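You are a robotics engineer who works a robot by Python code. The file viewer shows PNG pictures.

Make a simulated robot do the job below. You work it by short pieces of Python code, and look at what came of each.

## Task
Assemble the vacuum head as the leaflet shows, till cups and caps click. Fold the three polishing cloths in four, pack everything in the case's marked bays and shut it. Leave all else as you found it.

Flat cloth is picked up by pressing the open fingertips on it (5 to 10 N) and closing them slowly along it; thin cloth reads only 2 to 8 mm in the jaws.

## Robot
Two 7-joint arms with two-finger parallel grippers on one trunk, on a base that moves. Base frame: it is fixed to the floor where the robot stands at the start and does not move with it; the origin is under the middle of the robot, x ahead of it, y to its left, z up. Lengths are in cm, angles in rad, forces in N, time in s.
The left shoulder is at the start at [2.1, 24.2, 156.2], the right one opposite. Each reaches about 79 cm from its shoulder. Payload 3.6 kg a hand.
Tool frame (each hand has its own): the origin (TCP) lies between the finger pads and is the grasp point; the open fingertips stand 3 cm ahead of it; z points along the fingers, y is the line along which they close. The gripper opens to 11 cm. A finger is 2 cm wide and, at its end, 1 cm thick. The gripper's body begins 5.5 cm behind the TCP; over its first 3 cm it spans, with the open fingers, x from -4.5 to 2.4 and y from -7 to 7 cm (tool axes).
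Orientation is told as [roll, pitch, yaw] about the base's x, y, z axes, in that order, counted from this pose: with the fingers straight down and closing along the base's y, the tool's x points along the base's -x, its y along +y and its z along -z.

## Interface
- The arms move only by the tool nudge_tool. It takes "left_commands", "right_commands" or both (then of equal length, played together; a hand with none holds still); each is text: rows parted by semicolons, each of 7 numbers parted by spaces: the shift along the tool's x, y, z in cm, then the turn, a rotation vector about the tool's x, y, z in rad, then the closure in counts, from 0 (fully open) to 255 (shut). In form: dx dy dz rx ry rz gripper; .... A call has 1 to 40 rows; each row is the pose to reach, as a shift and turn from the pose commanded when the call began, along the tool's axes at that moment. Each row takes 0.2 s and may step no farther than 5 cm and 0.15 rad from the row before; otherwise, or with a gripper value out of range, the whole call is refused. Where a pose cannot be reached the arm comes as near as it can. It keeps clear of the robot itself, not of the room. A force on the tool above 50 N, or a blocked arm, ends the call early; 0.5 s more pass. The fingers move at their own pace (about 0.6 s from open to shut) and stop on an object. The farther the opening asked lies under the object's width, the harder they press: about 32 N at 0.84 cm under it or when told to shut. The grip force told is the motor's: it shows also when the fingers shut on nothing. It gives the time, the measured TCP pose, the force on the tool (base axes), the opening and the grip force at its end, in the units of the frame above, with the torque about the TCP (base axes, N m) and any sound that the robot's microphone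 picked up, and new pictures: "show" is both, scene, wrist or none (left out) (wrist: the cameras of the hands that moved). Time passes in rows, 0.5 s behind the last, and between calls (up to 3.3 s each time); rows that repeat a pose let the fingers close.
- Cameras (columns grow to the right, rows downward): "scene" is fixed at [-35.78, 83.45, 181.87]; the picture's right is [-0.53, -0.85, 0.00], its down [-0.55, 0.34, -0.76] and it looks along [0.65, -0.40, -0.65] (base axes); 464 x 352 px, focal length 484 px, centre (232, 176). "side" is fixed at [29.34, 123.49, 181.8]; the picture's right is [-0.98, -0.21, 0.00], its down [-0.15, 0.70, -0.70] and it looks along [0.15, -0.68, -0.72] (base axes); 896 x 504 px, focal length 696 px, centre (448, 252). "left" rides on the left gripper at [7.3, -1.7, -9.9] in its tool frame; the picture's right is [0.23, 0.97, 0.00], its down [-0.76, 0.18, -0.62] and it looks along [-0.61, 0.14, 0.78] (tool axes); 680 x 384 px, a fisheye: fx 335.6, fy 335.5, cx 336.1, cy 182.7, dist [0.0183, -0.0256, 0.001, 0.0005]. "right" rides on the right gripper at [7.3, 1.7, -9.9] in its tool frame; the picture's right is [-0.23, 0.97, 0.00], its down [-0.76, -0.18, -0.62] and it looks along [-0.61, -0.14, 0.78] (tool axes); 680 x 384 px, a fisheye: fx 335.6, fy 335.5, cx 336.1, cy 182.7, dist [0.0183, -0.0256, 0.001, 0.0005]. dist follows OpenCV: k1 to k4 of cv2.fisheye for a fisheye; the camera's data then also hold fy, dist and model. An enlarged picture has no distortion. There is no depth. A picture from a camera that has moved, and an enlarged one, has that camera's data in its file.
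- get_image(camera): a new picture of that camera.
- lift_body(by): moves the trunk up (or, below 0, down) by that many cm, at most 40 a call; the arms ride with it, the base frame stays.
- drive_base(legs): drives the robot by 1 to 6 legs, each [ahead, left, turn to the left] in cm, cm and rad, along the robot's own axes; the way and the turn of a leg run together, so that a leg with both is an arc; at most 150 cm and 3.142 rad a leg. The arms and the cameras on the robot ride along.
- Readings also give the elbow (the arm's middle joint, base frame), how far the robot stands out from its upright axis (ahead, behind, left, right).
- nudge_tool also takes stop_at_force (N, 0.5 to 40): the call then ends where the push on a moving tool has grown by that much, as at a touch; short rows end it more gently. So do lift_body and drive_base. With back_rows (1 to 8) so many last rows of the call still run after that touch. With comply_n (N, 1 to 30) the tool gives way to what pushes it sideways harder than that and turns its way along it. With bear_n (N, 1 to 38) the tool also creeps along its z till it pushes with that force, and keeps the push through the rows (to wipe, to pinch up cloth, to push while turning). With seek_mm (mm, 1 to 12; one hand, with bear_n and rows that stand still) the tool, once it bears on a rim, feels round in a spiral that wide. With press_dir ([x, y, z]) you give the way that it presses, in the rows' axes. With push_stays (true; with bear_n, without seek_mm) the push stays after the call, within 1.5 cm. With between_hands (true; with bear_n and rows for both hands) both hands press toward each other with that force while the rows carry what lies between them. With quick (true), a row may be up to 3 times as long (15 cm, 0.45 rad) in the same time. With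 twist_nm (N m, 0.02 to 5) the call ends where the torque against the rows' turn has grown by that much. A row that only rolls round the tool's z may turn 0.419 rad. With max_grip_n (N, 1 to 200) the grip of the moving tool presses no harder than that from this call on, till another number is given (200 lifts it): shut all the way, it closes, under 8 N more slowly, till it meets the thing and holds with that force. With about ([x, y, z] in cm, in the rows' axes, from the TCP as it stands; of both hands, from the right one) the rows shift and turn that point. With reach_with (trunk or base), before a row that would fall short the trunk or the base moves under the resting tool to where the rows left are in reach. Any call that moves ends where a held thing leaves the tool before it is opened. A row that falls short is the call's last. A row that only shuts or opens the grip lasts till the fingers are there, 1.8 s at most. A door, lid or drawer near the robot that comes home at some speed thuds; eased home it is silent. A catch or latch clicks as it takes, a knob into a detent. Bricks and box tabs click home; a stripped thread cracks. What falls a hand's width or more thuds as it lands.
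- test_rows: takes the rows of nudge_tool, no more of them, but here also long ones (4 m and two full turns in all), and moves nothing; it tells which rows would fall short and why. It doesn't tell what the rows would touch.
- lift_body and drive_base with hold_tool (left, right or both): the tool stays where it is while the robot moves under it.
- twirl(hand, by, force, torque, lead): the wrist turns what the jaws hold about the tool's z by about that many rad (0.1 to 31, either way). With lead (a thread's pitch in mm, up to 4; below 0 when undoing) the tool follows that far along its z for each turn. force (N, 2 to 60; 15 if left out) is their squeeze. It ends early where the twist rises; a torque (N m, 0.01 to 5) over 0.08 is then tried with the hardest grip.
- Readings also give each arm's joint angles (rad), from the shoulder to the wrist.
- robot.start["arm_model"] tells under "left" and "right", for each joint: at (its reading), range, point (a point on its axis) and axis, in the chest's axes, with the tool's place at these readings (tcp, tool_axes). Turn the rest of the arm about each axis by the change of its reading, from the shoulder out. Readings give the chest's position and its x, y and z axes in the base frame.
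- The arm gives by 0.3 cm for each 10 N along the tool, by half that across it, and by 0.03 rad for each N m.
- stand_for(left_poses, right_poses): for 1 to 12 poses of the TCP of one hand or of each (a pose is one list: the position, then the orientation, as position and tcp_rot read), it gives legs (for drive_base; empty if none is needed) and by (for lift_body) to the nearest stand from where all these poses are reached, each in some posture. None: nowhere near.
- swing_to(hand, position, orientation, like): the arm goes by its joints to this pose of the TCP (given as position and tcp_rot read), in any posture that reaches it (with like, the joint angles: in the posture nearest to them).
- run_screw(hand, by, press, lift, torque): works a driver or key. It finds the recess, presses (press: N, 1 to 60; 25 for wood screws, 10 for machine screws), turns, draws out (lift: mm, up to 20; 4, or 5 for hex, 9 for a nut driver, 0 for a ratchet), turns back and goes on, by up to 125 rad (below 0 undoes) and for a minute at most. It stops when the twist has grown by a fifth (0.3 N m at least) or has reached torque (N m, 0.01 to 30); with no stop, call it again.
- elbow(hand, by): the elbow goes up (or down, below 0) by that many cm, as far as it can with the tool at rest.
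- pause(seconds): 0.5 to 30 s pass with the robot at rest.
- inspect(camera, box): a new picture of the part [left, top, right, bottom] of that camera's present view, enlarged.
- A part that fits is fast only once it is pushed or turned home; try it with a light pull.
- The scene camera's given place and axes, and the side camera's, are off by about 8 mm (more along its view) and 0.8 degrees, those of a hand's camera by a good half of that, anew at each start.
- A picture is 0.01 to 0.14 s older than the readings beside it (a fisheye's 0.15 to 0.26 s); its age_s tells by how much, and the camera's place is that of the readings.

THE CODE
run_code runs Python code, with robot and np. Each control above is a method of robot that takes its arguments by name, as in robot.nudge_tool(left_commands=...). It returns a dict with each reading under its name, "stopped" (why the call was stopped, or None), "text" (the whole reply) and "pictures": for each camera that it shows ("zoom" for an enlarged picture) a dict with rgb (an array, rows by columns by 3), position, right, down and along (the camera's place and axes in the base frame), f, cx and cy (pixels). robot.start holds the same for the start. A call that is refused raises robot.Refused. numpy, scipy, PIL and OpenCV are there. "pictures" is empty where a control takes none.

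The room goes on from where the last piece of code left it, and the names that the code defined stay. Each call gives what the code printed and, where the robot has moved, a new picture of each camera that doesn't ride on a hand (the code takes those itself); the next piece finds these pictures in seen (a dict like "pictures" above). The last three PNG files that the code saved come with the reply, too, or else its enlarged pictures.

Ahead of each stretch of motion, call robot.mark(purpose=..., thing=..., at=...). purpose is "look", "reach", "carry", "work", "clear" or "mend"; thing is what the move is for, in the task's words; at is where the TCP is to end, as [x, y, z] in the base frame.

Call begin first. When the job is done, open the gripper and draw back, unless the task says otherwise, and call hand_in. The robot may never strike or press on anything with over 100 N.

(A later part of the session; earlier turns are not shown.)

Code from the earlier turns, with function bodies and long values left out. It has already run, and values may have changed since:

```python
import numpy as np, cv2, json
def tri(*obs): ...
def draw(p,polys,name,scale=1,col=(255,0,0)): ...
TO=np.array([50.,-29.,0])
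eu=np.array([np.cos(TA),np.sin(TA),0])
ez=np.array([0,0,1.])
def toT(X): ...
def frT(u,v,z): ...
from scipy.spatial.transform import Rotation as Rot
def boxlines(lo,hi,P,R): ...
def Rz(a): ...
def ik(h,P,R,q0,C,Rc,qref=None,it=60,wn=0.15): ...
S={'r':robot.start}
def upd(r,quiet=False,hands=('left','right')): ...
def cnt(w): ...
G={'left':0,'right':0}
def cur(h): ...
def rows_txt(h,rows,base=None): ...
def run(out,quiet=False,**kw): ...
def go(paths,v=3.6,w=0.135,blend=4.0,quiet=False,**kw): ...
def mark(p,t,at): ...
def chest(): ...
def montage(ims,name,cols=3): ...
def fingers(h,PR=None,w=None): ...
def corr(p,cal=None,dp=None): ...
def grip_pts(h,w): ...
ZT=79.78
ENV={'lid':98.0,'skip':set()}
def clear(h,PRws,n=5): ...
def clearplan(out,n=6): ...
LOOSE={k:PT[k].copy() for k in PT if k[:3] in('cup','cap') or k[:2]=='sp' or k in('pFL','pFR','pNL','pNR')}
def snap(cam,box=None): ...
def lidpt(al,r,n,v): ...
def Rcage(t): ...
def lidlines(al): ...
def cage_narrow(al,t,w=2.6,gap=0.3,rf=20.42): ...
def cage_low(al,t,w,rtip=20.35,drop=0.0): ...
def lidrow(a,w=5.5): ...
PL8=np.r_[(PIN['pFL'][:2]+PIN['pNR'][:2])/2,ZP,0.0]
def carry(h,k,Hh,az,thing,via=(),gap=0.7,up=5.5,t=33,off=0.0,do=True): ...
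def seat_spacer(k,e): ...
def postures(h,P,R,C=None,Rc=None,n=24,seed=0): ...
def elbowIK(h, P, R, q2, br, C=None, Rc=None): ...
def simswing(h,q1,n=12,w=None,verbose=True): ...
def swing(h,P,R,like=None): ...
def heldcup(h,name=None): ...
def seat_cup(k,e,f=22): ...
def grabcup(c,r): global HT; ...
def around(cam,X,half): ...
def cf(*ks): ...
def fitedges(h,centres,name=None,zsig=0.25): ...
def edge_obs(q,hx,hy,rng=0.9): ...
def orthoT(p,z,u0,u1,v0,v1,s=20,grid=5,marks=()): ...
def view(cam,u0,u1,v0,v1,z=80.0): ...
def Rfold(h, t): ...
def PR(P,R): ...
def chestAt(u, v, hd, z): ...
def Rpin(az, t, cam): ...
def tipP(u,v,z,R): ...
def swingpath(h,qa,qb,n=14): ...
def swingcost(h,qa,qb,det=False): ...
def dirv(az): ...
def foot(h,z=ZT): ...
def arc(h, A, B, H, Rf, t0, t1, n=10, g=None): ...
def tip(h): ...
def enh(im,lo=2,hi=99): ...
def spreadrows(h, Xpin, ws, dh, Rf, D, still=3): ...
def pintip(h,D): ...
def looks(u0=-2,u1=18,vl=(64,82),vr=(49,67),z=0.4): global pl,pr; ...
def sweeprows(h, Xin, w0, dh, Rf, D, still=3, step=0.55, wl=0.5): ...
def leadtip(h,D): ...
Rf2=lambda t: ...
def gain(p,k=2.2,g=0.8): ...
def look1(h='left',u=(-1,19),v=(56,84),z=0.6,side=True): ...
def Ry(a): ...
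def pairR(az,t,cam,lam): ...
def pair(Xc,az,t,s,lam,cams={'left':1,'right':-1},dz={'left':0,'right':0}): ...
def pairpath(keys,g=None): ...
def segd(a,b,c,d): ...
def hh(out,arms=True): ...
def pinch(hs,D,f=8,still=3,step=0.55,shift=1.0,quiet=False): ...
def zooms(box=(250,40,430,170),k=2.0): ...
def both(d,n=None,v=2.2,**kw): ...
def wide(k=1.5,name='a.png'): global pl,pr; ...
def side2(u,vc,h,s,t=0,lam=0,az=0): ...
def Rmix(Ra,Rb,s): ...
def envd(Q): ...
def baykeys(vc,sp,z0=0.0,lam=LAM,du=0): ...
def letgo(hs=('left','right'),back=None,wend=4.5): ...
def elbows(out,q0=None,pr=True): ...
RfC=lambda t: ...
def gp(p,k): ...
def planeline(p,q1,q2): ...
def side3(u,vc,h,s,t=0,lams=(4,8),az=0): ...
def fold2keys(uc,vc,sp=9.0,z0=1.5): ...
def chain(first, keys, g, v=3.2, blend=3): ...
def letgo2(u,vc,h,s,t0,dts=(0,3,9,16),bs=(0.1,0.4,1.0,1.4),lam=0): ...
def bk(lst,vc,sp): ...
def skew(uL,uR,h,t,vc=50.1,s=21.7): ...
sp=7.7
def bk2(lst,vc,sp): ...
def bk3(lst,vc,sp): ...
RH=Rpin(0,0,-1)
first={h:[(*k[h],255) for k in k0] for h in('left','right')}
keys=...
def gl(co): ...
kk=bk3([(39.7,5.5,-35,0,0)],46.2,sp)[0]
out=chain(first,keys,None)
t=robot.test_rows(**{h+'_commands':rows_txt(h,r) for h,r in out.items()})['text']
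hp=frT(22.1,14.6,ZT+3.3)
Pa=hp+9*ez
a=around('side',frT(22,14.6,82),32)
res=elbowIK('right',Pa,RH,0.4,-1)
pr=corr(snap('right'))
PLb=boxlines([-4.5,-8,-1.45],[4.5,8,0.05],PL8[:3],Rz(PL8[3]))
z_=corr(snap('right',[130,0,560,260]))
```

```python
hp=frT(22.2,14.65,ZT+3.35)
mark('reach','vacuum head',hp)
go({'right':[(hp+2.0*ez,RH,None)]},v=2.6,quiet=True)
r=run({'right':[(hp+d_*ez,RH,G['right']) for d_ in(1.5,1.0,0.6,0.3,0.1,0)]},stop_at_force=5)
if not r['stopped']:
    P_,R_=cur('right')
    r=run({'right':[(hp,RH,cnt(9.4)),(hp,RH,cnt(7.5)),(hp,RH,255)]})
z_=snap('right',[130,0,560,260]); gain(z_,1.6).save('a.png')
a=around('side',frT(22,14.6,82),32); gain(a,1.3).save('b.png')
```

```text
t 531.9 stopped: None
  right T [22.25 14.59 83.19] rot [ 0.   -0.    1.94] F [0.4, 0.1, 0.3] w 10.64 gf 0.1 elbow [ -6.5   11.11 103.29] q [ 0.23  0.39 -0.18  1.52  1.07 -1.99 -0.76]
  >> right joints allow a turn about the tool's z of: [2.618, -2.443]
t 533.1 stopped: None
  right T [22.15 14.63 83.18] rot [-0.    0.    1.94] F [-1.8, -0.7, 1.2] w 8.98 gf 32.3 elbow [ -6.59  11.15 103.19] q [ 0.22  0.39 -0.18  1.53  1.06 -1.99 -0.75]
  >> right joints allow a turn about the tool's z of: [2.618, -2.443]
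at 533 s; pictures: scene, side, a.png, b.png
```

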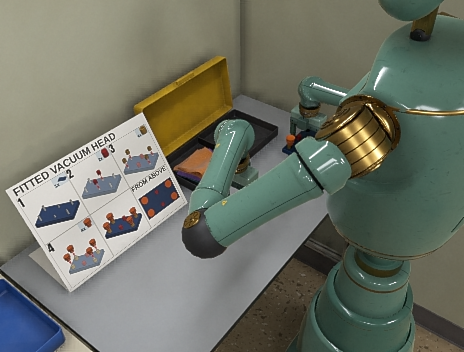

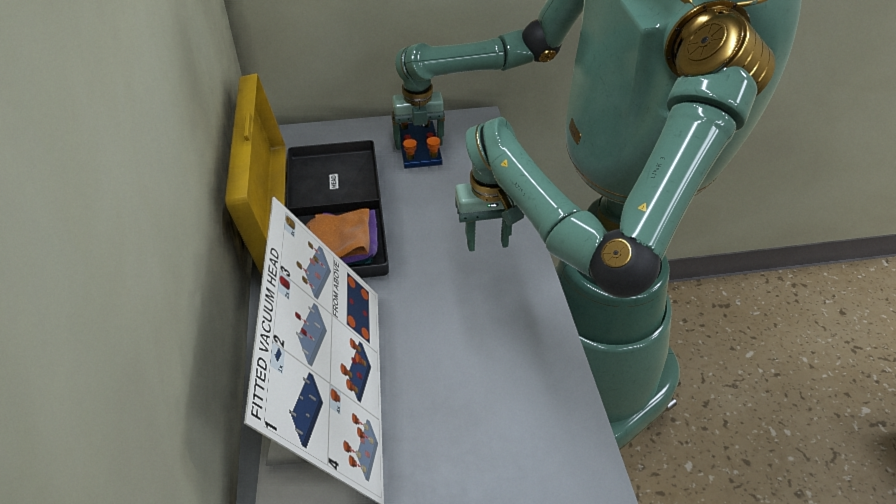

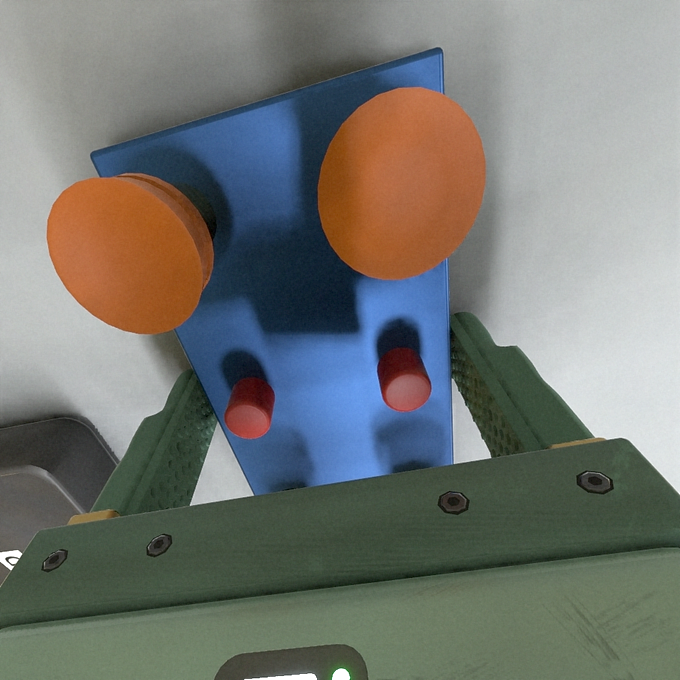

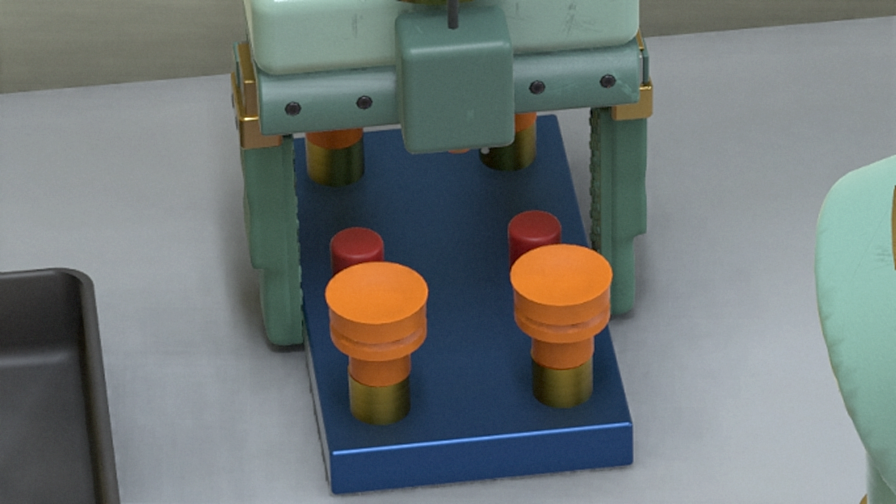

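```python
def hypo(dth,dz=0):
    C,Rc=chest(); x,y,th=S['r']['robot x, y, heading']; B=np.array([x,y,0.])
    return B+Rz(dth)@(C-B)+dz*ez,Rz(dth)@Rc,B
def lidpath():
    Pc,Rcg=cage_narrow(98,35); L=[(Pc-5*Rcg[:,2],Rcg),(Pc,Rcg)]+[cage_narrow(a_,35) for a_ in(90,80,70,60)]+[lidrow(a_)[:2] for a_ in(50,40,30,20,12,7)]
    return L
for dth in(0.3,0.45):
    C_,Rc_,B_=hypo(dth); qq=np.array(S['r']['right_joint angles']); print('dth',dth)
    Ps=B_+Rz(dth)@(hp+7*ez-B_); Rs=Rz(dth)@RH
    seq=[(Ps,Rs),(frT(42.5,25.7,ZT+10),RH),(frT(42.5,25.7,ZT+3.7),RH),(frT(42.5,25.7,ZT+13),RH),(frT(44,30,ZT+26),Rmix(RH,Rcage(35),0.6))]+lidpath()
    prev=seq[0]
    for Pq,Rq in seq:
        for s_ in(0.25,0.5,0.75,1): qq,e_,pts=ik('right',prev[0]+(Pq-prev[0])*s_,Rmix(prev[1],Rq,s_),qq,C_,Rc_,it=30)
        prev=(Pq,Rq); print(toT(Pq).round(1),'elbow',toT(pts[3]).round(1),'wrist',toT(pts[5]).round(1),qq.round(2),round(e_,2))
print(np.round(toT(TO+RH[:,0])-toT(TO),2),np.round(toT(TO+Rcage(35)[:,0])-toT(TO),2))
```

```text
dth 0.3
[29.9 28.1 90.1] elbow [  4.   16.2 103.5] wrist [ 29.9  28.1 109.1] [ 0.25  0.39 -0.11  1.73  1.3  -2.36 -0.52] 0.0
[42.5 25.7 89.8] elbow [ 14.1  20.  109.1] wrist [ 42.5  25.7 108.8] [ 0.66  0.37 -0.13  1.06  1.06 -2.03 -0.66] 0.0
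[42.5 25.7 83.5] elbow [ 14.8  21.1 109.6] wrist [ 42.5  25.7 102.5] [ 0.7   0.35 -0.22  0.79  0.93 -1.7  -0.85] 0.0
[42.5 25.7 92.8] elbow [ 14.2  20.  109.2] wrist [ 42.5  25.7 111.8] [ 0.67  0.37 -0.09  1.15  1.13 -2.19 -0.57] 0.0
[ 44.   30.  105.8] elbow [ 14.   20.9 108.8] wrist [ 37.2  30.  123.5] [ 0.66  0.33 -0.08  1.63  1.13 -2.36 -0.34] 0.0
[ 52.8  35.  108.8] elbow [ 18.1  23.  113.2] wrist [ 41.9  35.  124.3] [ 0.88  0.33 -0.29  1.33  0.78 -1.83 -0.54] 0.0
[ 55.7  35.  104.7] elbow [ 18.9  23.6 114.3] wrist [ 44.8  35.  120.3] [ 0.93  0.32 -0.36  1.09  0.7  -1.57 -0.65] 0.0
[ 52.6  35.  105.2] elbow [ 17.2  22.4 112. ] wrist [ 41.7  35.  120.8] [ 0.83  0.34 -0.32  1.31  0.74 -1.72 -0.56] 0.0
[ 48.8  35.  105.3] elbow [ 14.9  21.4 109.6] wrist [ 37.9  35.  120.8] [ 0.71  0.35 -0.29  1.52  0.77 -1.86 -0.47] 0.0
[ 45.   35.  104.6] elbow [ 12.5  20.6 107.5] wrist [ 34.1  35.  120.2] [ 0.6   0.35 -0.26  1.69  0.79 -1.95 -0.4 ] 0.0
[ 41.5  35.  103.3] elbow [  9.9  19.7 105.7] wrist [ 30.6  35.  118.8] [ 0.49  0.35 -0.26  1.83  0.79 -2.   -0.34] 0.0
[ 40.8  35.  102.9] elbow [  9.3  19.5 105.4] wrist [ 29.9  35.  118.5] [ 0.46  0.35 -0.26  1.85  0.78 -2.   -0.33] 0.0
[ 38.2  35.  100.3] elbow [  6.7  18.3 104.2] wrist [ 27.3  35.  115.8] [ 0.36  0.36 -0.28  1.92  0.72 -1.94 -0.31] 0.0
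[36. 35. 97.] elbow [  3.6  15.9 103.4] wrist [ 23.8  35.  111.6] [ 0.23  0.42 -0.36  1.96  0.53 -1.73 -0.29] 0.0
[34.2 35.  93.5] elbow [  0.4  13.6 103.2] wrist [ 19.7  35.  105.7] [ 0.11  0.47 -0.46  1.94  0.16 -1.42 -0.21] 0.0
[33.  35.  90.7] elbow [ -1.8  13.  102.9] wrist [ 16.9  35.  100.8] [ 0.03  0.47 -0.53  1.87 -0.17 -1.21 -0.08] 0.0
[32.4 35.  88.9] elbow [ -2.9  13.2 102.7] wrist [15.4 35.  97.6] [-0.    0.46 -0.57  1.79 -0.39 -1.11  0.05] 0.0
dth 0.45
[32.1 35.5 90.1] elbow [  8.3  19.9 103.5] wrist [ 32.1  35.5 109.1] [ 0.25  0.39 -0.11  1.73  1.3  -2.36 -0.52] 0.0
[42.5 25.7 89.8] elbow [ 14.3  19.1 107.3] wrist [ 42.5  25.7 108.8] [ 0.46  0.49  0.04  1.26  1.17 -2.12 -0.57] 0.0
[42.5 25.7 83.5] elbow [ 14.5  20.  107.2] wrist [ 42.5  25.7 102.5] [ 0.47  0.47 -0.03  1.04  1.01 -1.81 -0.76] 0.0
[42.5 25.7 92.8] elbow [ 14.6  19.2 107.5] wrist [ 42.5  25.7 111.8] [ 0.47  0.49  0.08  1.34  1.25 -2.28 -0.47] 0.0
[ 44.   30.  105.8] elbow [ 15.2  19.9 107.7] wrist [ 37.2  30.  123.5] [ 0.5   0.48  0.08  1.78  1.27 -2.45 -0.22] 0.0
[ 52.8  35.  108.8] elbow [ 19.4  22.5 111.2] wrist [ 41.9  35.  124.3] [ 0.72  0.48 -0.13  1.53  0.87 -1.94 -0.47] 0.0
[ 55.7  35.  104.7] elbow [ 20.   22.8 111.8] wrist [ 44.8  35.  120.3] [ 0.75  0.49 -0.2   1.32  0.77 -1.69 -0.58] 0.0
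[ 52.6  35.  105.2] elbow [ 18.3  21.7 110.1] wrist [ 41.7  35.  120.8] [ 0.66  0.49 -0.16  1.5   0.81 -1.82 -0.49] 0.0
[ 48.8  35.  105.3] elbow [ 16.1  20.7 108.2] wrist [ 37.9  35.  120.8] [ 0.54  0.48 -0.12  1.69  0.85 -1.94 -0.4 ] 0.0
[ 45.   35.  104.6] elbow [ 13.6  19.8 106.5] wrist [ 34.1  35.  120.2] [ 0.43  0.47 -0.09  1.85  0.86 -2.02 -0.33] 0.0
[ 41.5  35.  103.3] elbow [ 10.9  18.9 105.1] wrist [ 30.6  35.  118.8] [ 0.32  0.46 -0.08  1.98  0.85 -2.05 -0.27] 0.0
[ 40.8  35.  102.9] elbow [ 10.3  18.7 104.8] wrist [ 29.9  35.  118.5] [ 0.3   0.46 -0.08  2.    0.84 -2.05 -0.27] 0.0
[ 38.2  35.  100.3] elbow [  7.7  17.3 104. ] wrist [ 27.3  35.  115.8] [ 0.19  0.46 -0.1   2.05  0.77 -1.98 -0.25] 0.0
[36. 35. 97.] elbow [  4.5  14.9 103.7] wrist [ 23.8  35.  111.6] [ 0.05  0.49 -0.17  2.09  0.55 -1.75 -0.24] 0.0
[34.2 35.  93.5] elbow [  1.2  12.8 103.9] wrist [ 19.7  35.  105.7] [-0.09  0.52 -0.28  2.06  0.15 -1.43 -0.16] 0.0
[33.  35.  90.7] elbow [ -0.9  12.4 103.7] wrist [ 16.9  35.  100.8] [-0.16  0.51 -0.35  1.97 -0.2  -1.23 -0.02] 0.0
[32.4 35.  88.9] elbow [ -2.   12.7 103.5] wrist [15.4 35.  97.6] [-0.19  0.48 -0.39  1.89 -0.43 -1.13  0.1 ] 0.0
[-0. -1.  0.] [-0. -1.  0.]
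at 533 s; pictures: none, as the robot has not moved
```

```python
mark('carry','vacuum head',frT(42.8,25.7,ZT+3.7))
P_,R_=cur('right')
r=go({'right':[(P_+2.5*ez,RH,None),(P_+7.2*ez,Rz(-0.3)@RH,None)]},v=1.8,w=0.09,blend=1.5)
if not r['stopped'] and 8.7<r['right_grip_width']<9.2 and r['right_ft_force'][2]<-2:
    r=upd(robot.drive_base(legs=[[0,0,0.3]]))
    if not r['stopped']:
        r=go({'right':[(frT(40,26,ZT+10.6),RH,None),(frT(42.8,25.7,ZT+8.5),RH,None)]},v=2.4,blend=2)
pr=corr(snap('right')); gain(pr,1.6).save('a.png')
a=around('side',frT(43,26,84),50); gain(a,1.4).save('b.png')
```

```text
t 535.0 stopped: None
  right T [22.2  14.66 90.27] rot [0.   0.   1.65] F [0.5, 0.1, -6.8] w 8.98 gf 32.5 elbow [ -5.9   12.62 102.79] q [ 0.24  0.33 -0.05  1.73  1.28 -2.43 -0.24]
  >> right joints allow a turn about the tool's z of: [2.269, -2.793]
t 536.4 stopped: None
  left T [ 9.32 73.36 96.71] rot [ 0.   0.  -0.9] F [-0.1, 0.3, -0.5] w 4.96 gf 0.1 elbow [-10.64  94.3  114.01] q [ 0.81  0.74 -1.16  2.1   1.68 -2.08  0.34]
  right T [29.85 28.14 90.28] rot [0.   0.   1.95] F [0.5, 0.3, -6.9] w 8.98 gf 32.1 elbow [  3.55  17.91 102.81] q [ 0.24  0.33 -0.05  1.74  1.28 -2.44 -0.24]
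t 539.2 stopped: None
  right T [42.73 25.73 88.39] rot [-0.    0.    1.94] F [0.7, 0.3, -7.0] w 8.98 gf 32.2 elbow [ 14.25  19.99 109.21] q [ 0.67  0.38 -0.17  1.01  1.04 -1.95 -0.69]
  >> right joints allow a turn about the tool's z of: [4.538, -2.269]
at 539 s; pictures: scene, side, a.png, b.png
```

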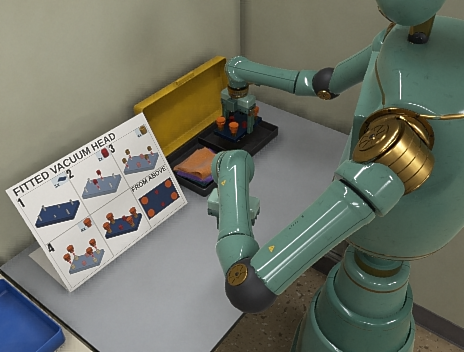

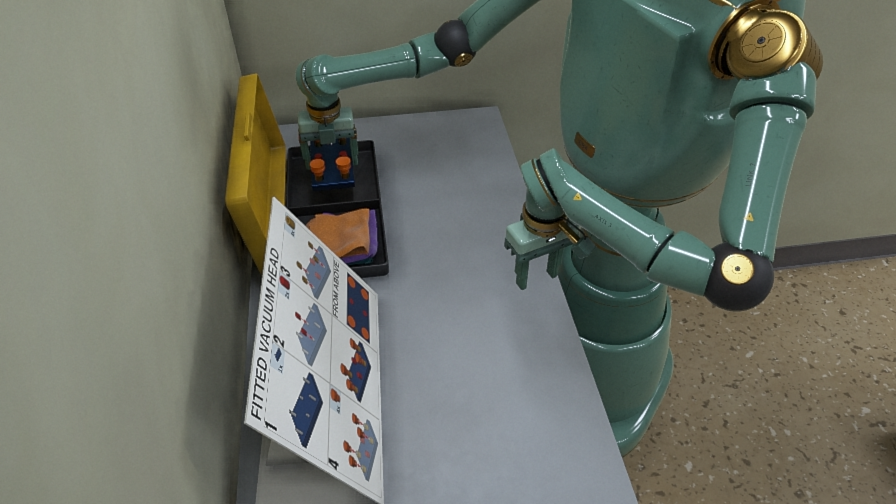

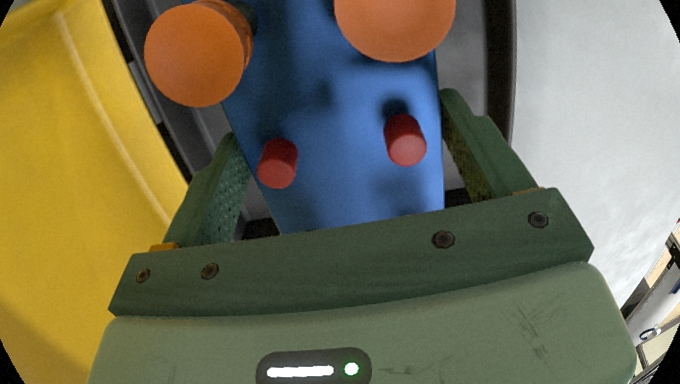

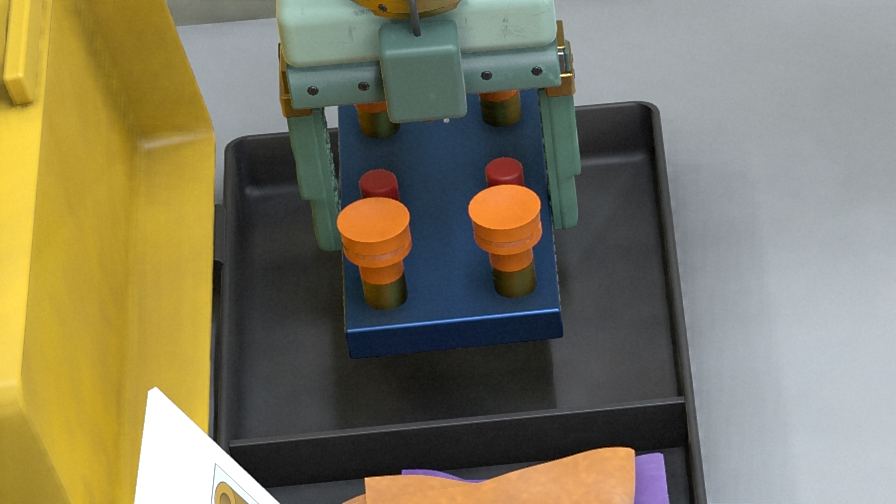

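```python
Pb=frT(42.8,25.7,83.45)
go({'right':[(Pb+1.3*ez,RH,None)]},v=1.8,quiet=True)
r=run({'right':[(Pb+d_*ez,RH,255) for d_ in(0.9,0.6,0.35,0.15,0,-0.15,-0.3,-0.45,-0.6)]},stop_at_force=6)
a=around('side',frT(43,26,82),50); gain(a,1.4).save('b.png')
```

```text
t 542.4 stopped: stopped in row 8 (right hand): the force on the tool changed by as much as was asked; the commanded pose now lies on the row's line, as far along as the tool got
  right T [42.81 25.74 83.5 ] rot [0.   0.   1.94] F [-0.9, 0.1, -5.1] w 8.98 gf 31.8 elbow [ 15.11  21.15 109.8 ] q [ 0.72  0.35 -0.23  0.77  0.94 -1.69 -0.85]
  >> right joints allow a turn about the tool's z of: [4.363, -2.094]
  >> stopped in row 8 (right hand): the force on the tool changed by as much as was asked; the commanded pose now lies on the row's line, as far along as the tool got
at 542 s; pictures: scene, side, b.png
```

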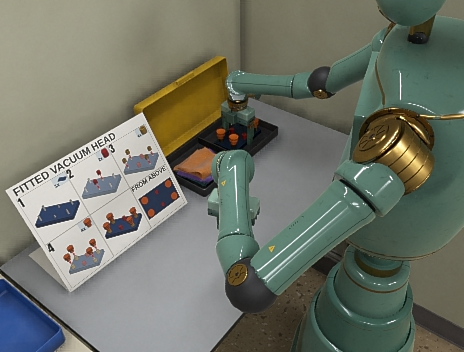

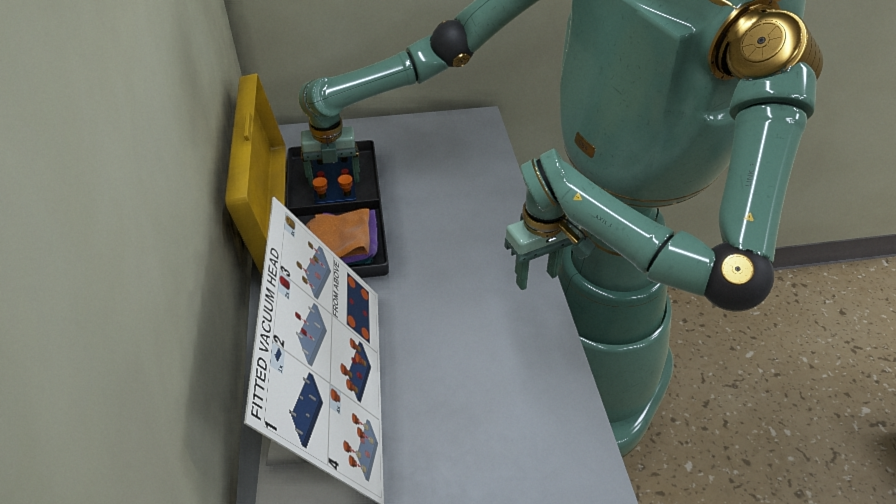

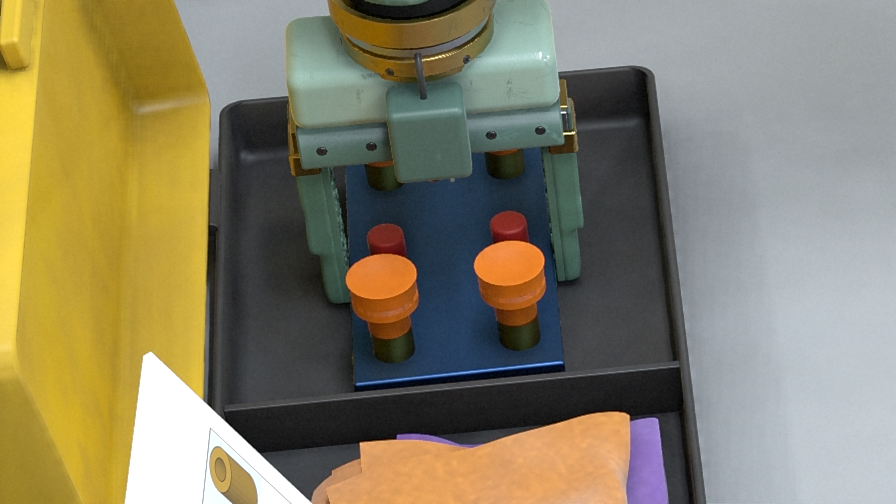

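```python
ENV['skip']|={'plate'}
P_,R_=cur('right')
first={'right':[(P_-0.15*ez,RH,255),(P_-0.15*ez,RH,cnt(10.5)),(P_+1.0*ez,RH,cnt(10.5)),(P_+3.2*ez,RH,cnt(10.5))]}
Pc,Rcg=cage_narrow(98,35)
keys={'right':[(P_+9*ez,RH,cnt(10.5)),(frT(43.5,30,ZT+25),Rmix(RH,Rcg,0.6),cnt(4)),(Pc-5*Rcg[:,2]-1.5*eu,Rcg,cnt(2.6)),(Pc-3.2*Rcg[:,2],Rcg,cnt(2.6))]}
out=chain(first,keys,None,v=3.4,blend=3)
print(len(out['right'])); elbows(out); clear('right',[(P,R,11*(1-g/255)) for P,R,g in out['right'][4:]],5)
t=robot.test_rows(right_commands=rows_txt('right',out['right']))['text']; print(t)
if t.startswith('every'):
    mark('clear','vacuum head',P_+9*ez)
    r=run(out)
    pr=corr(snap('right')); draw(dict(pr,rgb=np.array(gain(pr,1.3))),lidlines(98),'a.png',1.5)
    sa=corr(around('side',lidpt(98,20.5,1,35),35)); draw(dict(sa,rgb=np.array(gain(sa,1.3))),lidlines(98)+fingers('right'),'b.png')
    sa=corr(around('side',frT(44,35,84),80)); sb=corr(around('scene',frT(44,36,84),55))
    montage([gain(sa,1.3),gain(sb,1.3).resize((664,504))],'c.png',2)
```

```text
15
  right elbow v min 19.7 max 23.0 z min 108.3 end [ 18.38  22.97 113.47] [ 0.89  0.34 -0.32  1.26  0.76 -1.74 -0.57] err 0.00
  clearance: [('finger', 'tab', 1.46), ('finger', 'lid', 1.79), ('finger', 'case', 3.96), ('finger', 'wallB', 4.53), ('finger', 'table', 5.69)]
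every row is in reach
t 546.6 stopped: None
  right T [ 53.89  34.91 107.18] rot [-0.6   0.    1.94] F [0.6, 0.1, 0.3] w 2.65 gf 0.0 elbow [ 18.38  22.88 113.6 ] q [ 0.9   0.34 -0.33  1.25  0.77 -1.74 -0.57]
  >> right joints allow a turn about the tool's z of: [4.538, -2.618]
at 547 s; pictures: scene, side, a.png, b.png, c.png
```

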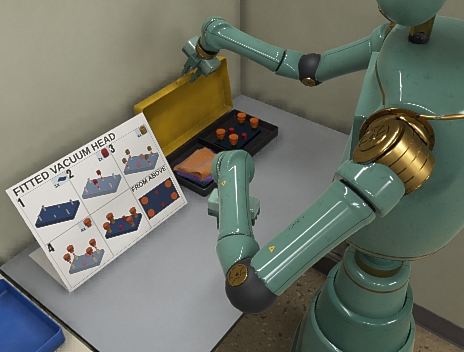

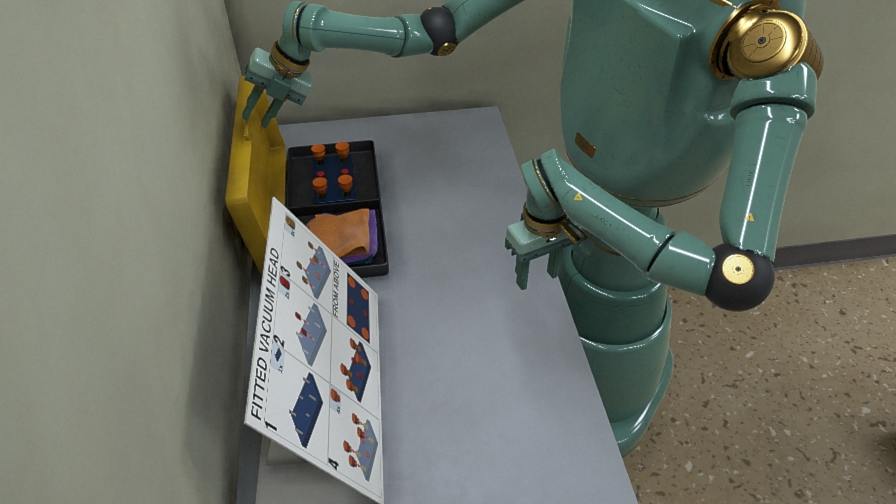

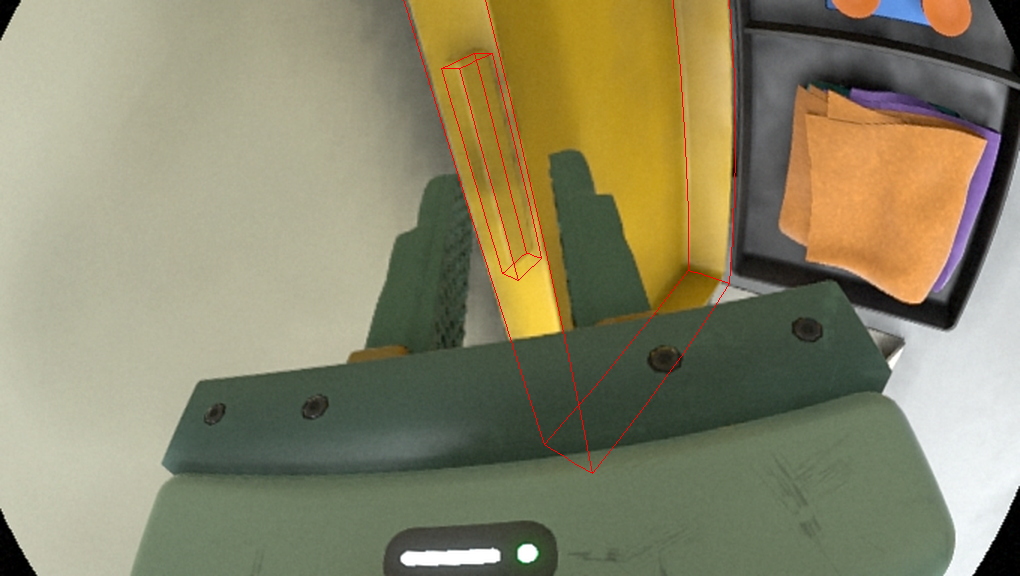

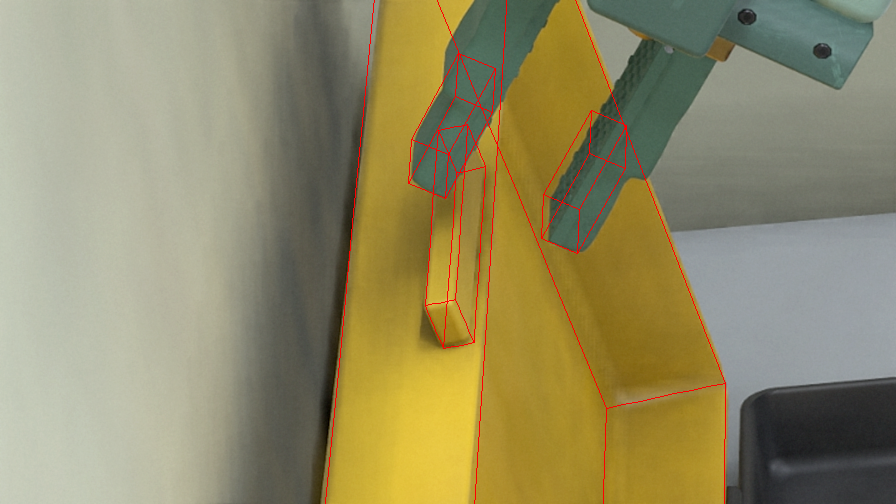

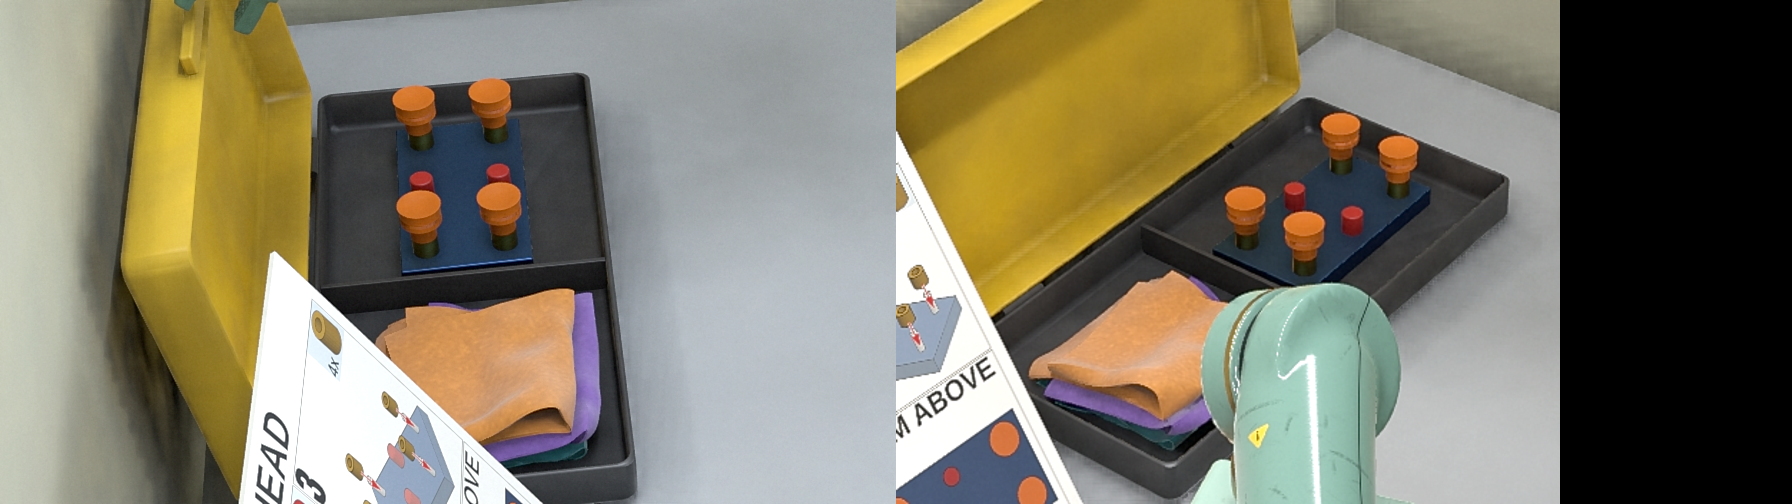

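```python
zr=corr(snap('right',[500,30,680,230])); gain(zr,1.2).save('a.png')
sa=corr(around('side',frT(43,46,84),42)); gain(sa,1.3).save('b.png')
sb=corr(around('scene',frT(43,46,84),32)); gain(sb,1.3).resize((928,704)).save('c.png')
```

```text
at 547 s; pictures: a.png, b.png, c.png
```

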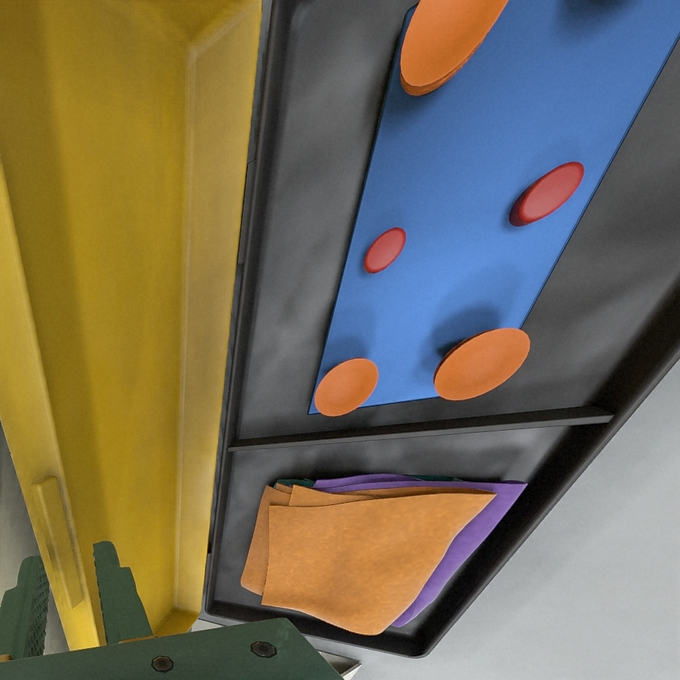

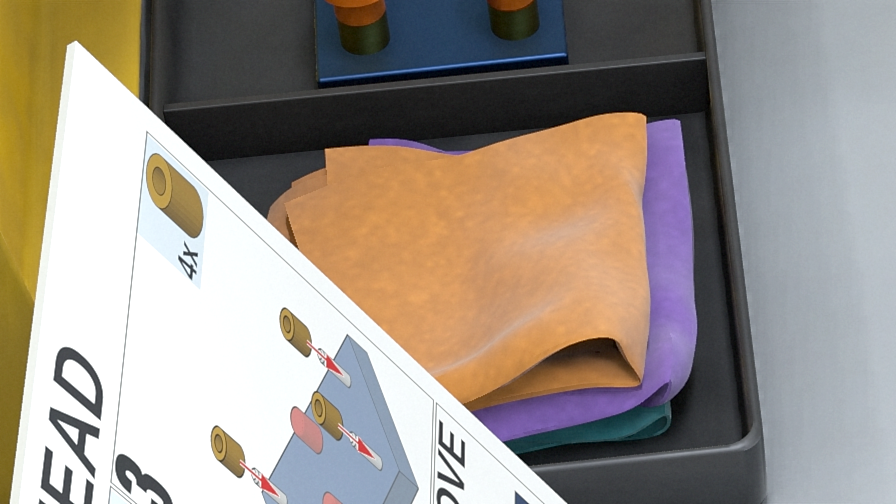

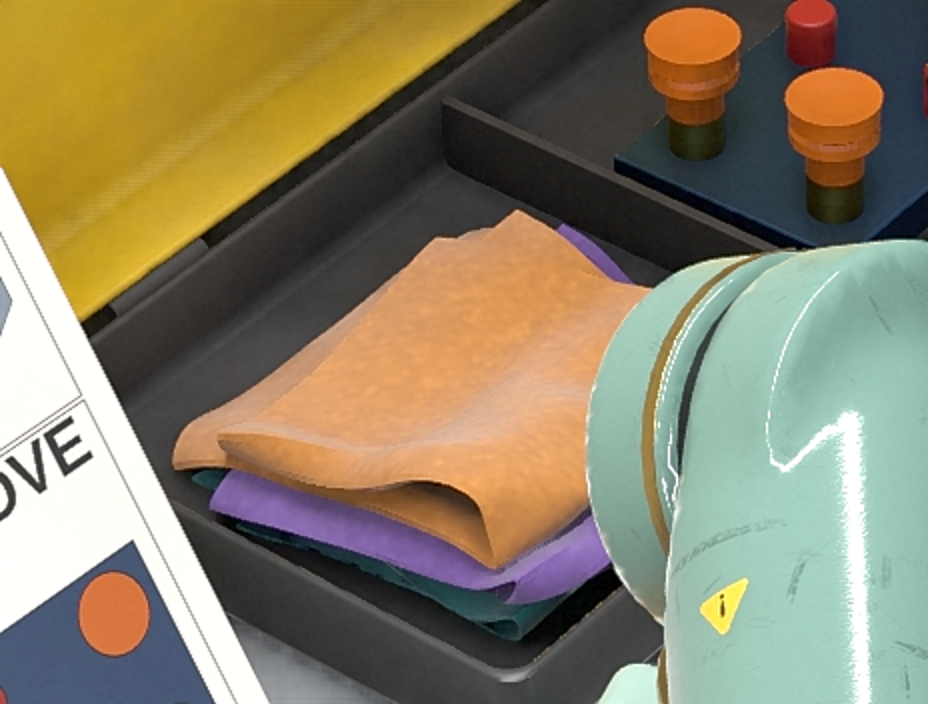

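```python
for nm,obs in(('c1',[(zr,293,485),(sa,326,149),(sb,519/2,210/2)]),('c top',[(zr,270,505),(sa,286,203),(sb,436/2,238/2)]),('c low',[(zr,276,483),(sa,292,182)]),('NR',[(zr,496,492),(sa,646,115)]),('loop top',[(sa,600,338),(sb,440/2,480/2)]),('NL',[(sa,641,383),(sb,497/2,567/2)]),('FL top',[(zr,262,603),(sb,218/2,436/2)]),('FL low',[(zr,242,585),(sb,176/2,462/2)]),('purple NR',[(zr,527,483),(sa,680,121)])):
    X,e=tri(*obs); print(nm,(toT(X)-[0,0,ZT]).round(1),e)
# lid path
P1,R1=cage_narrow(98,35)
rowsA=[(P1-d_*R1[:,2],R1,cnt(2.6)) for d_ in(2.2,1.2,0.5,0.1,0)]
rowsB=[(*cage_narrow(a_,35),cnt(2.6)) for a_ in(97,95,92,88,84,80,76,72,68,64,60)]
rowsC=[(*cage_low(56,35,4.2),cnt(4.2))]+[lidrow(a_) for a_ in(52,48,44,40,36,32,28,24,20,16,13,10,8,7)]
for nm,rw,aa in(('B',rowsB,(97,95,92,88,84,80,76,72,68,64,60)),('C',rowsC,(56,52,48,44,40,36,32,28,24,20,16,13,10,8,7))):
    for (Pq,Rq,g_),a_ in zip(rw,aa):
        ENV['lid']=a_; pts=grip_pts('right',11*(1-g_/255)); D={p_:envd(x_@Rq.T+Pq) for p_,x_ in pts.items()}
        print(a_,toT(Pq).round(1),'finger-lid %.2f tab %.2f case %.2f table %.2f'%tuple(D['finger'][k_].min() for k_ in('lid','tab','case','table')))
ENV['lid']=98
print(robot.test_rows(right_commands=rows_txt('right',rowsA+rowsB+rowsC))['text'])
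```

```text
c1 [47.1 38.8  2.9] [0.04, 0.06, 0.03]
c top [48.6 40.8  2.4] [0.08, 0.06, 0.12]
c low [48.4 39.   1.7] [0.04, 0.04]
NR [35.9 39.5  3.4] [0.07, 0.07]
loop top [38.2 53.   6.3] [0.09, 0.09]
NL [37.  52.1  3.1] [0.05, 0.05]
FL top [47.3 52.2  2.9] [0.08, 0.08]
FL low [49.8 51.7  0.4] [0.02, 0.02]
purple NR [34.7 39.2  2.7] [0.03, 0.03]
97 [ 55.3  35.  104.8] finger-lid -0.51 tab 0.40 case 18.05 table 21.23
95 [ 54.5  35.  104.9] finger-lid -0.38 tab 0.40 case 18.14 table 21.39
92 [ 53.4  35.  105.1] finger-lid -0.19 tab 0.42 case 18.27 table 21.59
88 [ 51.8  35.  105.3] finger-lid 0.03 tab 0.42 case 18.42 table 21.74
84 [ 50.3  35.  105.3] finger-lid 0.22 tab 0.39 case 18.46 table 21.78
80 [ 48.8  35.  105.3] finger-lid 0.22 tab 0.38 case 18.39 table 21.70
76 [ 47.3  35.  105.1] finger-lid 0.22 tab 0.38 case 18.20 table 21.52
72 [ 45.8  35.  104.8] finger-lid 0.22 tab 0.39 case 17.91 table 21.22
68 [ 44.3  35.  104.4] finger-lid 0.22 tab 0.40 case 17.50 table 20.82
64 [ 42.9  35.  103.9] finger-lid 0.22 tab 0.38 case 17.00 table 20.32
60 [ 41.5  35.  103.3] finger-lid 0.22 tab 0.36 case 16.39 table 19.71
56 [ 42.1  35.  103.8] finger-lid 0.14 tab -0.06 case 16.50 table 19.82
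52 [ 41.4  35.  103.4] finger-lid 0.15 tab -0.05 case 15.65 table 18.97
48 [ 40.3  35.  102.4] finger-lid 0.15 tab -0.03 case 14.70 table 18.02
44 [ 39.2  35.  101.4] finger-lid 0.15 tab -0.00 case 13.68 table 16.99
40 [ 38.2  35.  100.3] finger-lid 0.15 tab 0.02 case 12.57 table 15.89
36 [37.3 35.  99.1] finger-lid 0.15 tab 0.05 case 11.39 table 14.70
32 [36.3 35.  97.8] finger-lid 0.07 tab 0.01 case 10.05 table 13.37
28 [35.7 35.  96.2] finger-lid 0.11 tab 0.01 case 8.39 table 11.71
24 [35.  35.  94.8] finger-lid 0.07 tab 0.01 case 6.91 table 10.23
20 [34.2 35.  93.5] finger-lid 0.07 tab 0.01 case 5.59 table 8.91
16 [33.6 35.  92.1] finger-lid 0.07 tab 0.01 case 4.25 table 7.57
13 [33.1 35.  91.1] finger-lid 0.07 tab 0.01 case 3.23 table 6.54
10 [32.7 35.  90. ] finger-lid 0.07 tab 0.01 case 2.19 table 5.51
8 [32.5 35.  89.3] finger-lid 0.07 tab 0.01 case 1.50 table 4.82
7 [32.4 35.  88.9] finger-lid 0.07 tab 0.01 case 1.16 table 4.48
every row is in reach
at 547 s; pictures: scene, side
```

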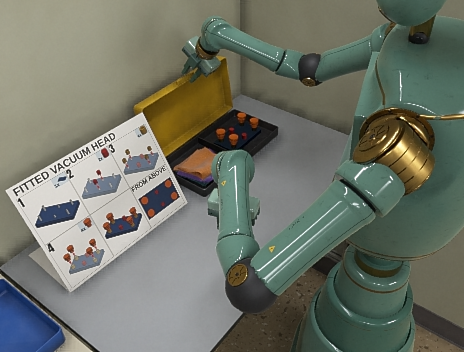

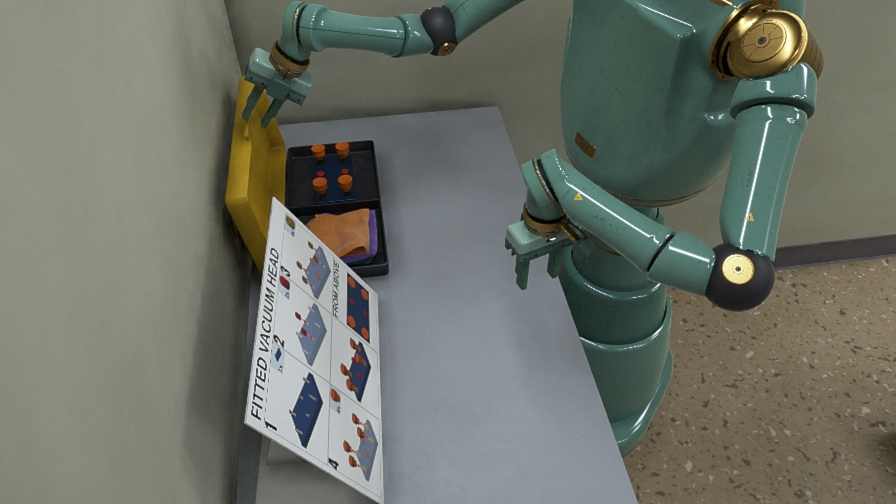

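```python
mark('reach','case lid',P1)
r=run({'right':rowsA},stop_at_force=6)
if not r['stopped']:
    mark('work','case lid',rowsB[-1][0])
    r=run({'right':rowsB})
    pr=corr(snap('right')); draw(dict(pr,rgb=np.array(gain(pr,1.3))),lidlines(58),'a.png',1.5)
    sa=corr(around('side',lidpt(60,20.5,1,35),35)); draw(dict(sa,rgb=np.array(gain(sa,1.3))),lidlines(58)+fingers('right'),'b.png')
```

```text
t 548.5 stopped: None
  right T [ 55.76  35.16 104.73] rot [-0.61 -0.    1.94] F [0.6, 0.0, -0.1] w 2.65 gf 0.0 elbow [ 18.94  23.53 114.43] q [ 0.93  0.33 -0.37  1.09  0.71 -1.57 -0.64]
  >> right joints allow a turn about the tool's z of: [4.712, -2.618]
t 551.2 stopped: None
  right T [ 41.4   34.86 103.22] rot [-0.61  0.    1.94] F [-0.4, -0.6, 0.1] w 2.65 gf 0.5 elbow [  9.94  19.1  105.9 ] q [ 0.48  0.37 -0.27  1.84  0.8  -1.99 -0.32]
  >> right joints allow a turn about the tool's z of: [1.92, -3.142]
at 551 s; pictures: scene, side, a.png, b.png
```

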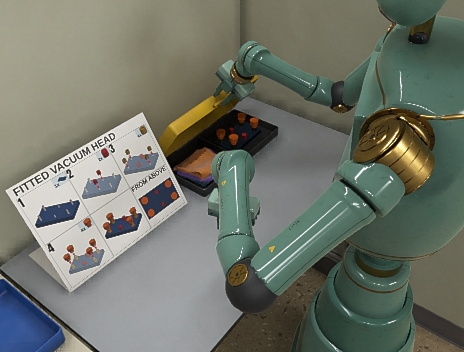

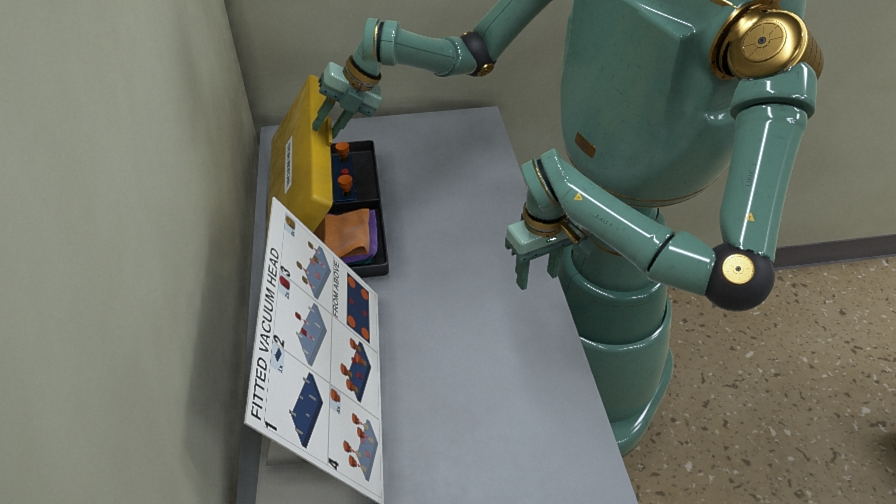

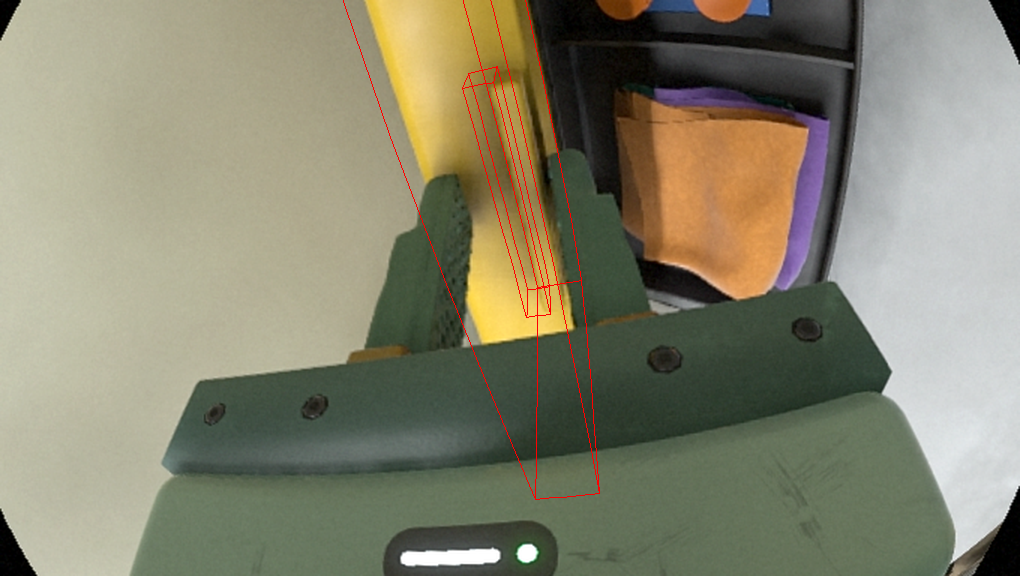

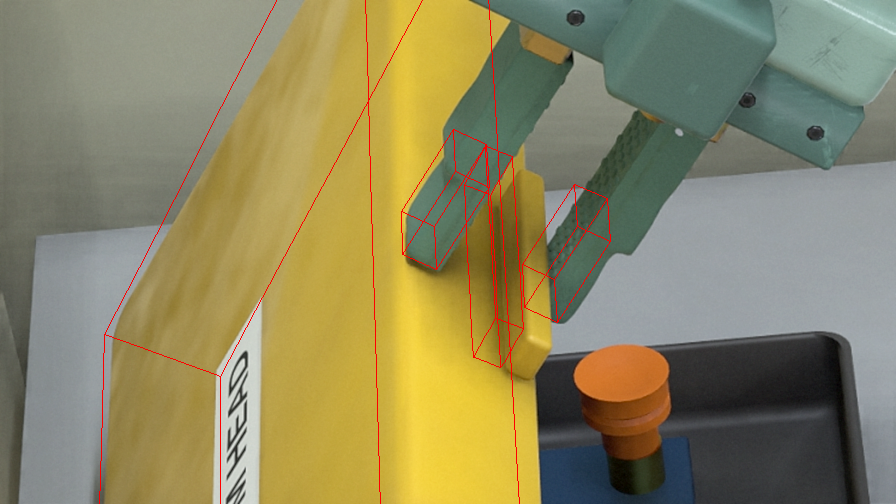

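```python
def lidrow2(a,w=5.5,rt=None):
    t=35 if a>=35 else min(62,70-a)
    rt=(20.35 if a>10 else 20.45) if rt is None else rt
    return (*cage_low(a,t,w,rt),cnt(w))
rowsC=[(*cage_low(54,35,3.6),cnt(3.6)),(*cage_low(51,35,4.8),cnt(4.8))]+[lidrow2(a_) for a_ in(47,43,39,35,31,27,23,19,15,12,9,7,6)]
ENV['lid']=6; clear('right',[(*rowsC[-1][:2],5.5)],4)
rowsD=[lidrow2(a_) for a_ in(5,3.8,2.7,1.8,1.0,0.4,-0.2,-0.8)]
ENV['lid']=0; clear('right',[(P,R,5.5) for P,R,g in rowsD[-2:]],6)
t=robot.test_rows(right_commands=rows_txt('right',rowsC+rowsD))['text']; print(t); elbows({'right':rowsC+rowsD})
if t.startswith('every'):
    mark('work','case lid',rowsD[-1][0])
    r=run({'right':rowsC})
    zr=corr(snap('right',[230,20,450,200])); draw(dict(zr,rgb=np.array(gain(zr,1.3))),lidlines(6),'a.png',1.2)
    sa=corr(around('side',lidpt(6,20.5,1,35),35)); draw(dict(sa,rgb=np.array(gain(sa,1.3))),fingers('right'),'b.png')
```

```text
clearance: [('finger', 'tab', 0.04), ('finger', 'lid', 0.25), ('finger', 'case', 1.37), ('finger', 'table', 4.54)]
  clearance: [('finger', 'tab', 0.17), ('finger', 'case', 0.25), ('finger', 'lid', 0.34), ('finger', 'table', 1.98), ('body', 'table', 4.42), ('body', 'lid', 6.67)]
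every row is in reach
  right elbow v min 12.4 max 19.2 z min 102.6 end [ -3.04  13.23 102.61] [-0.01  0.46 -0.6   1.73 -0.44 -1.09  0.12] err 0.00
t 554.6 stopped: None
  right T [31.61 34.95 88.98] rot [-1.08  0.    1.95] F [-0.1, 0.7, -1.1] w 5.51 gf 0.8 elbow [ -2.96  12.54 102.88] q [-0.01  0.48 -0.58  1.83 -0.36 -1.14  0.05]
  >> right joints allow a turn about the tool's z of: [1.745, -4.538]
at 555 s; pictures: scene, side, a.png, b.png
```

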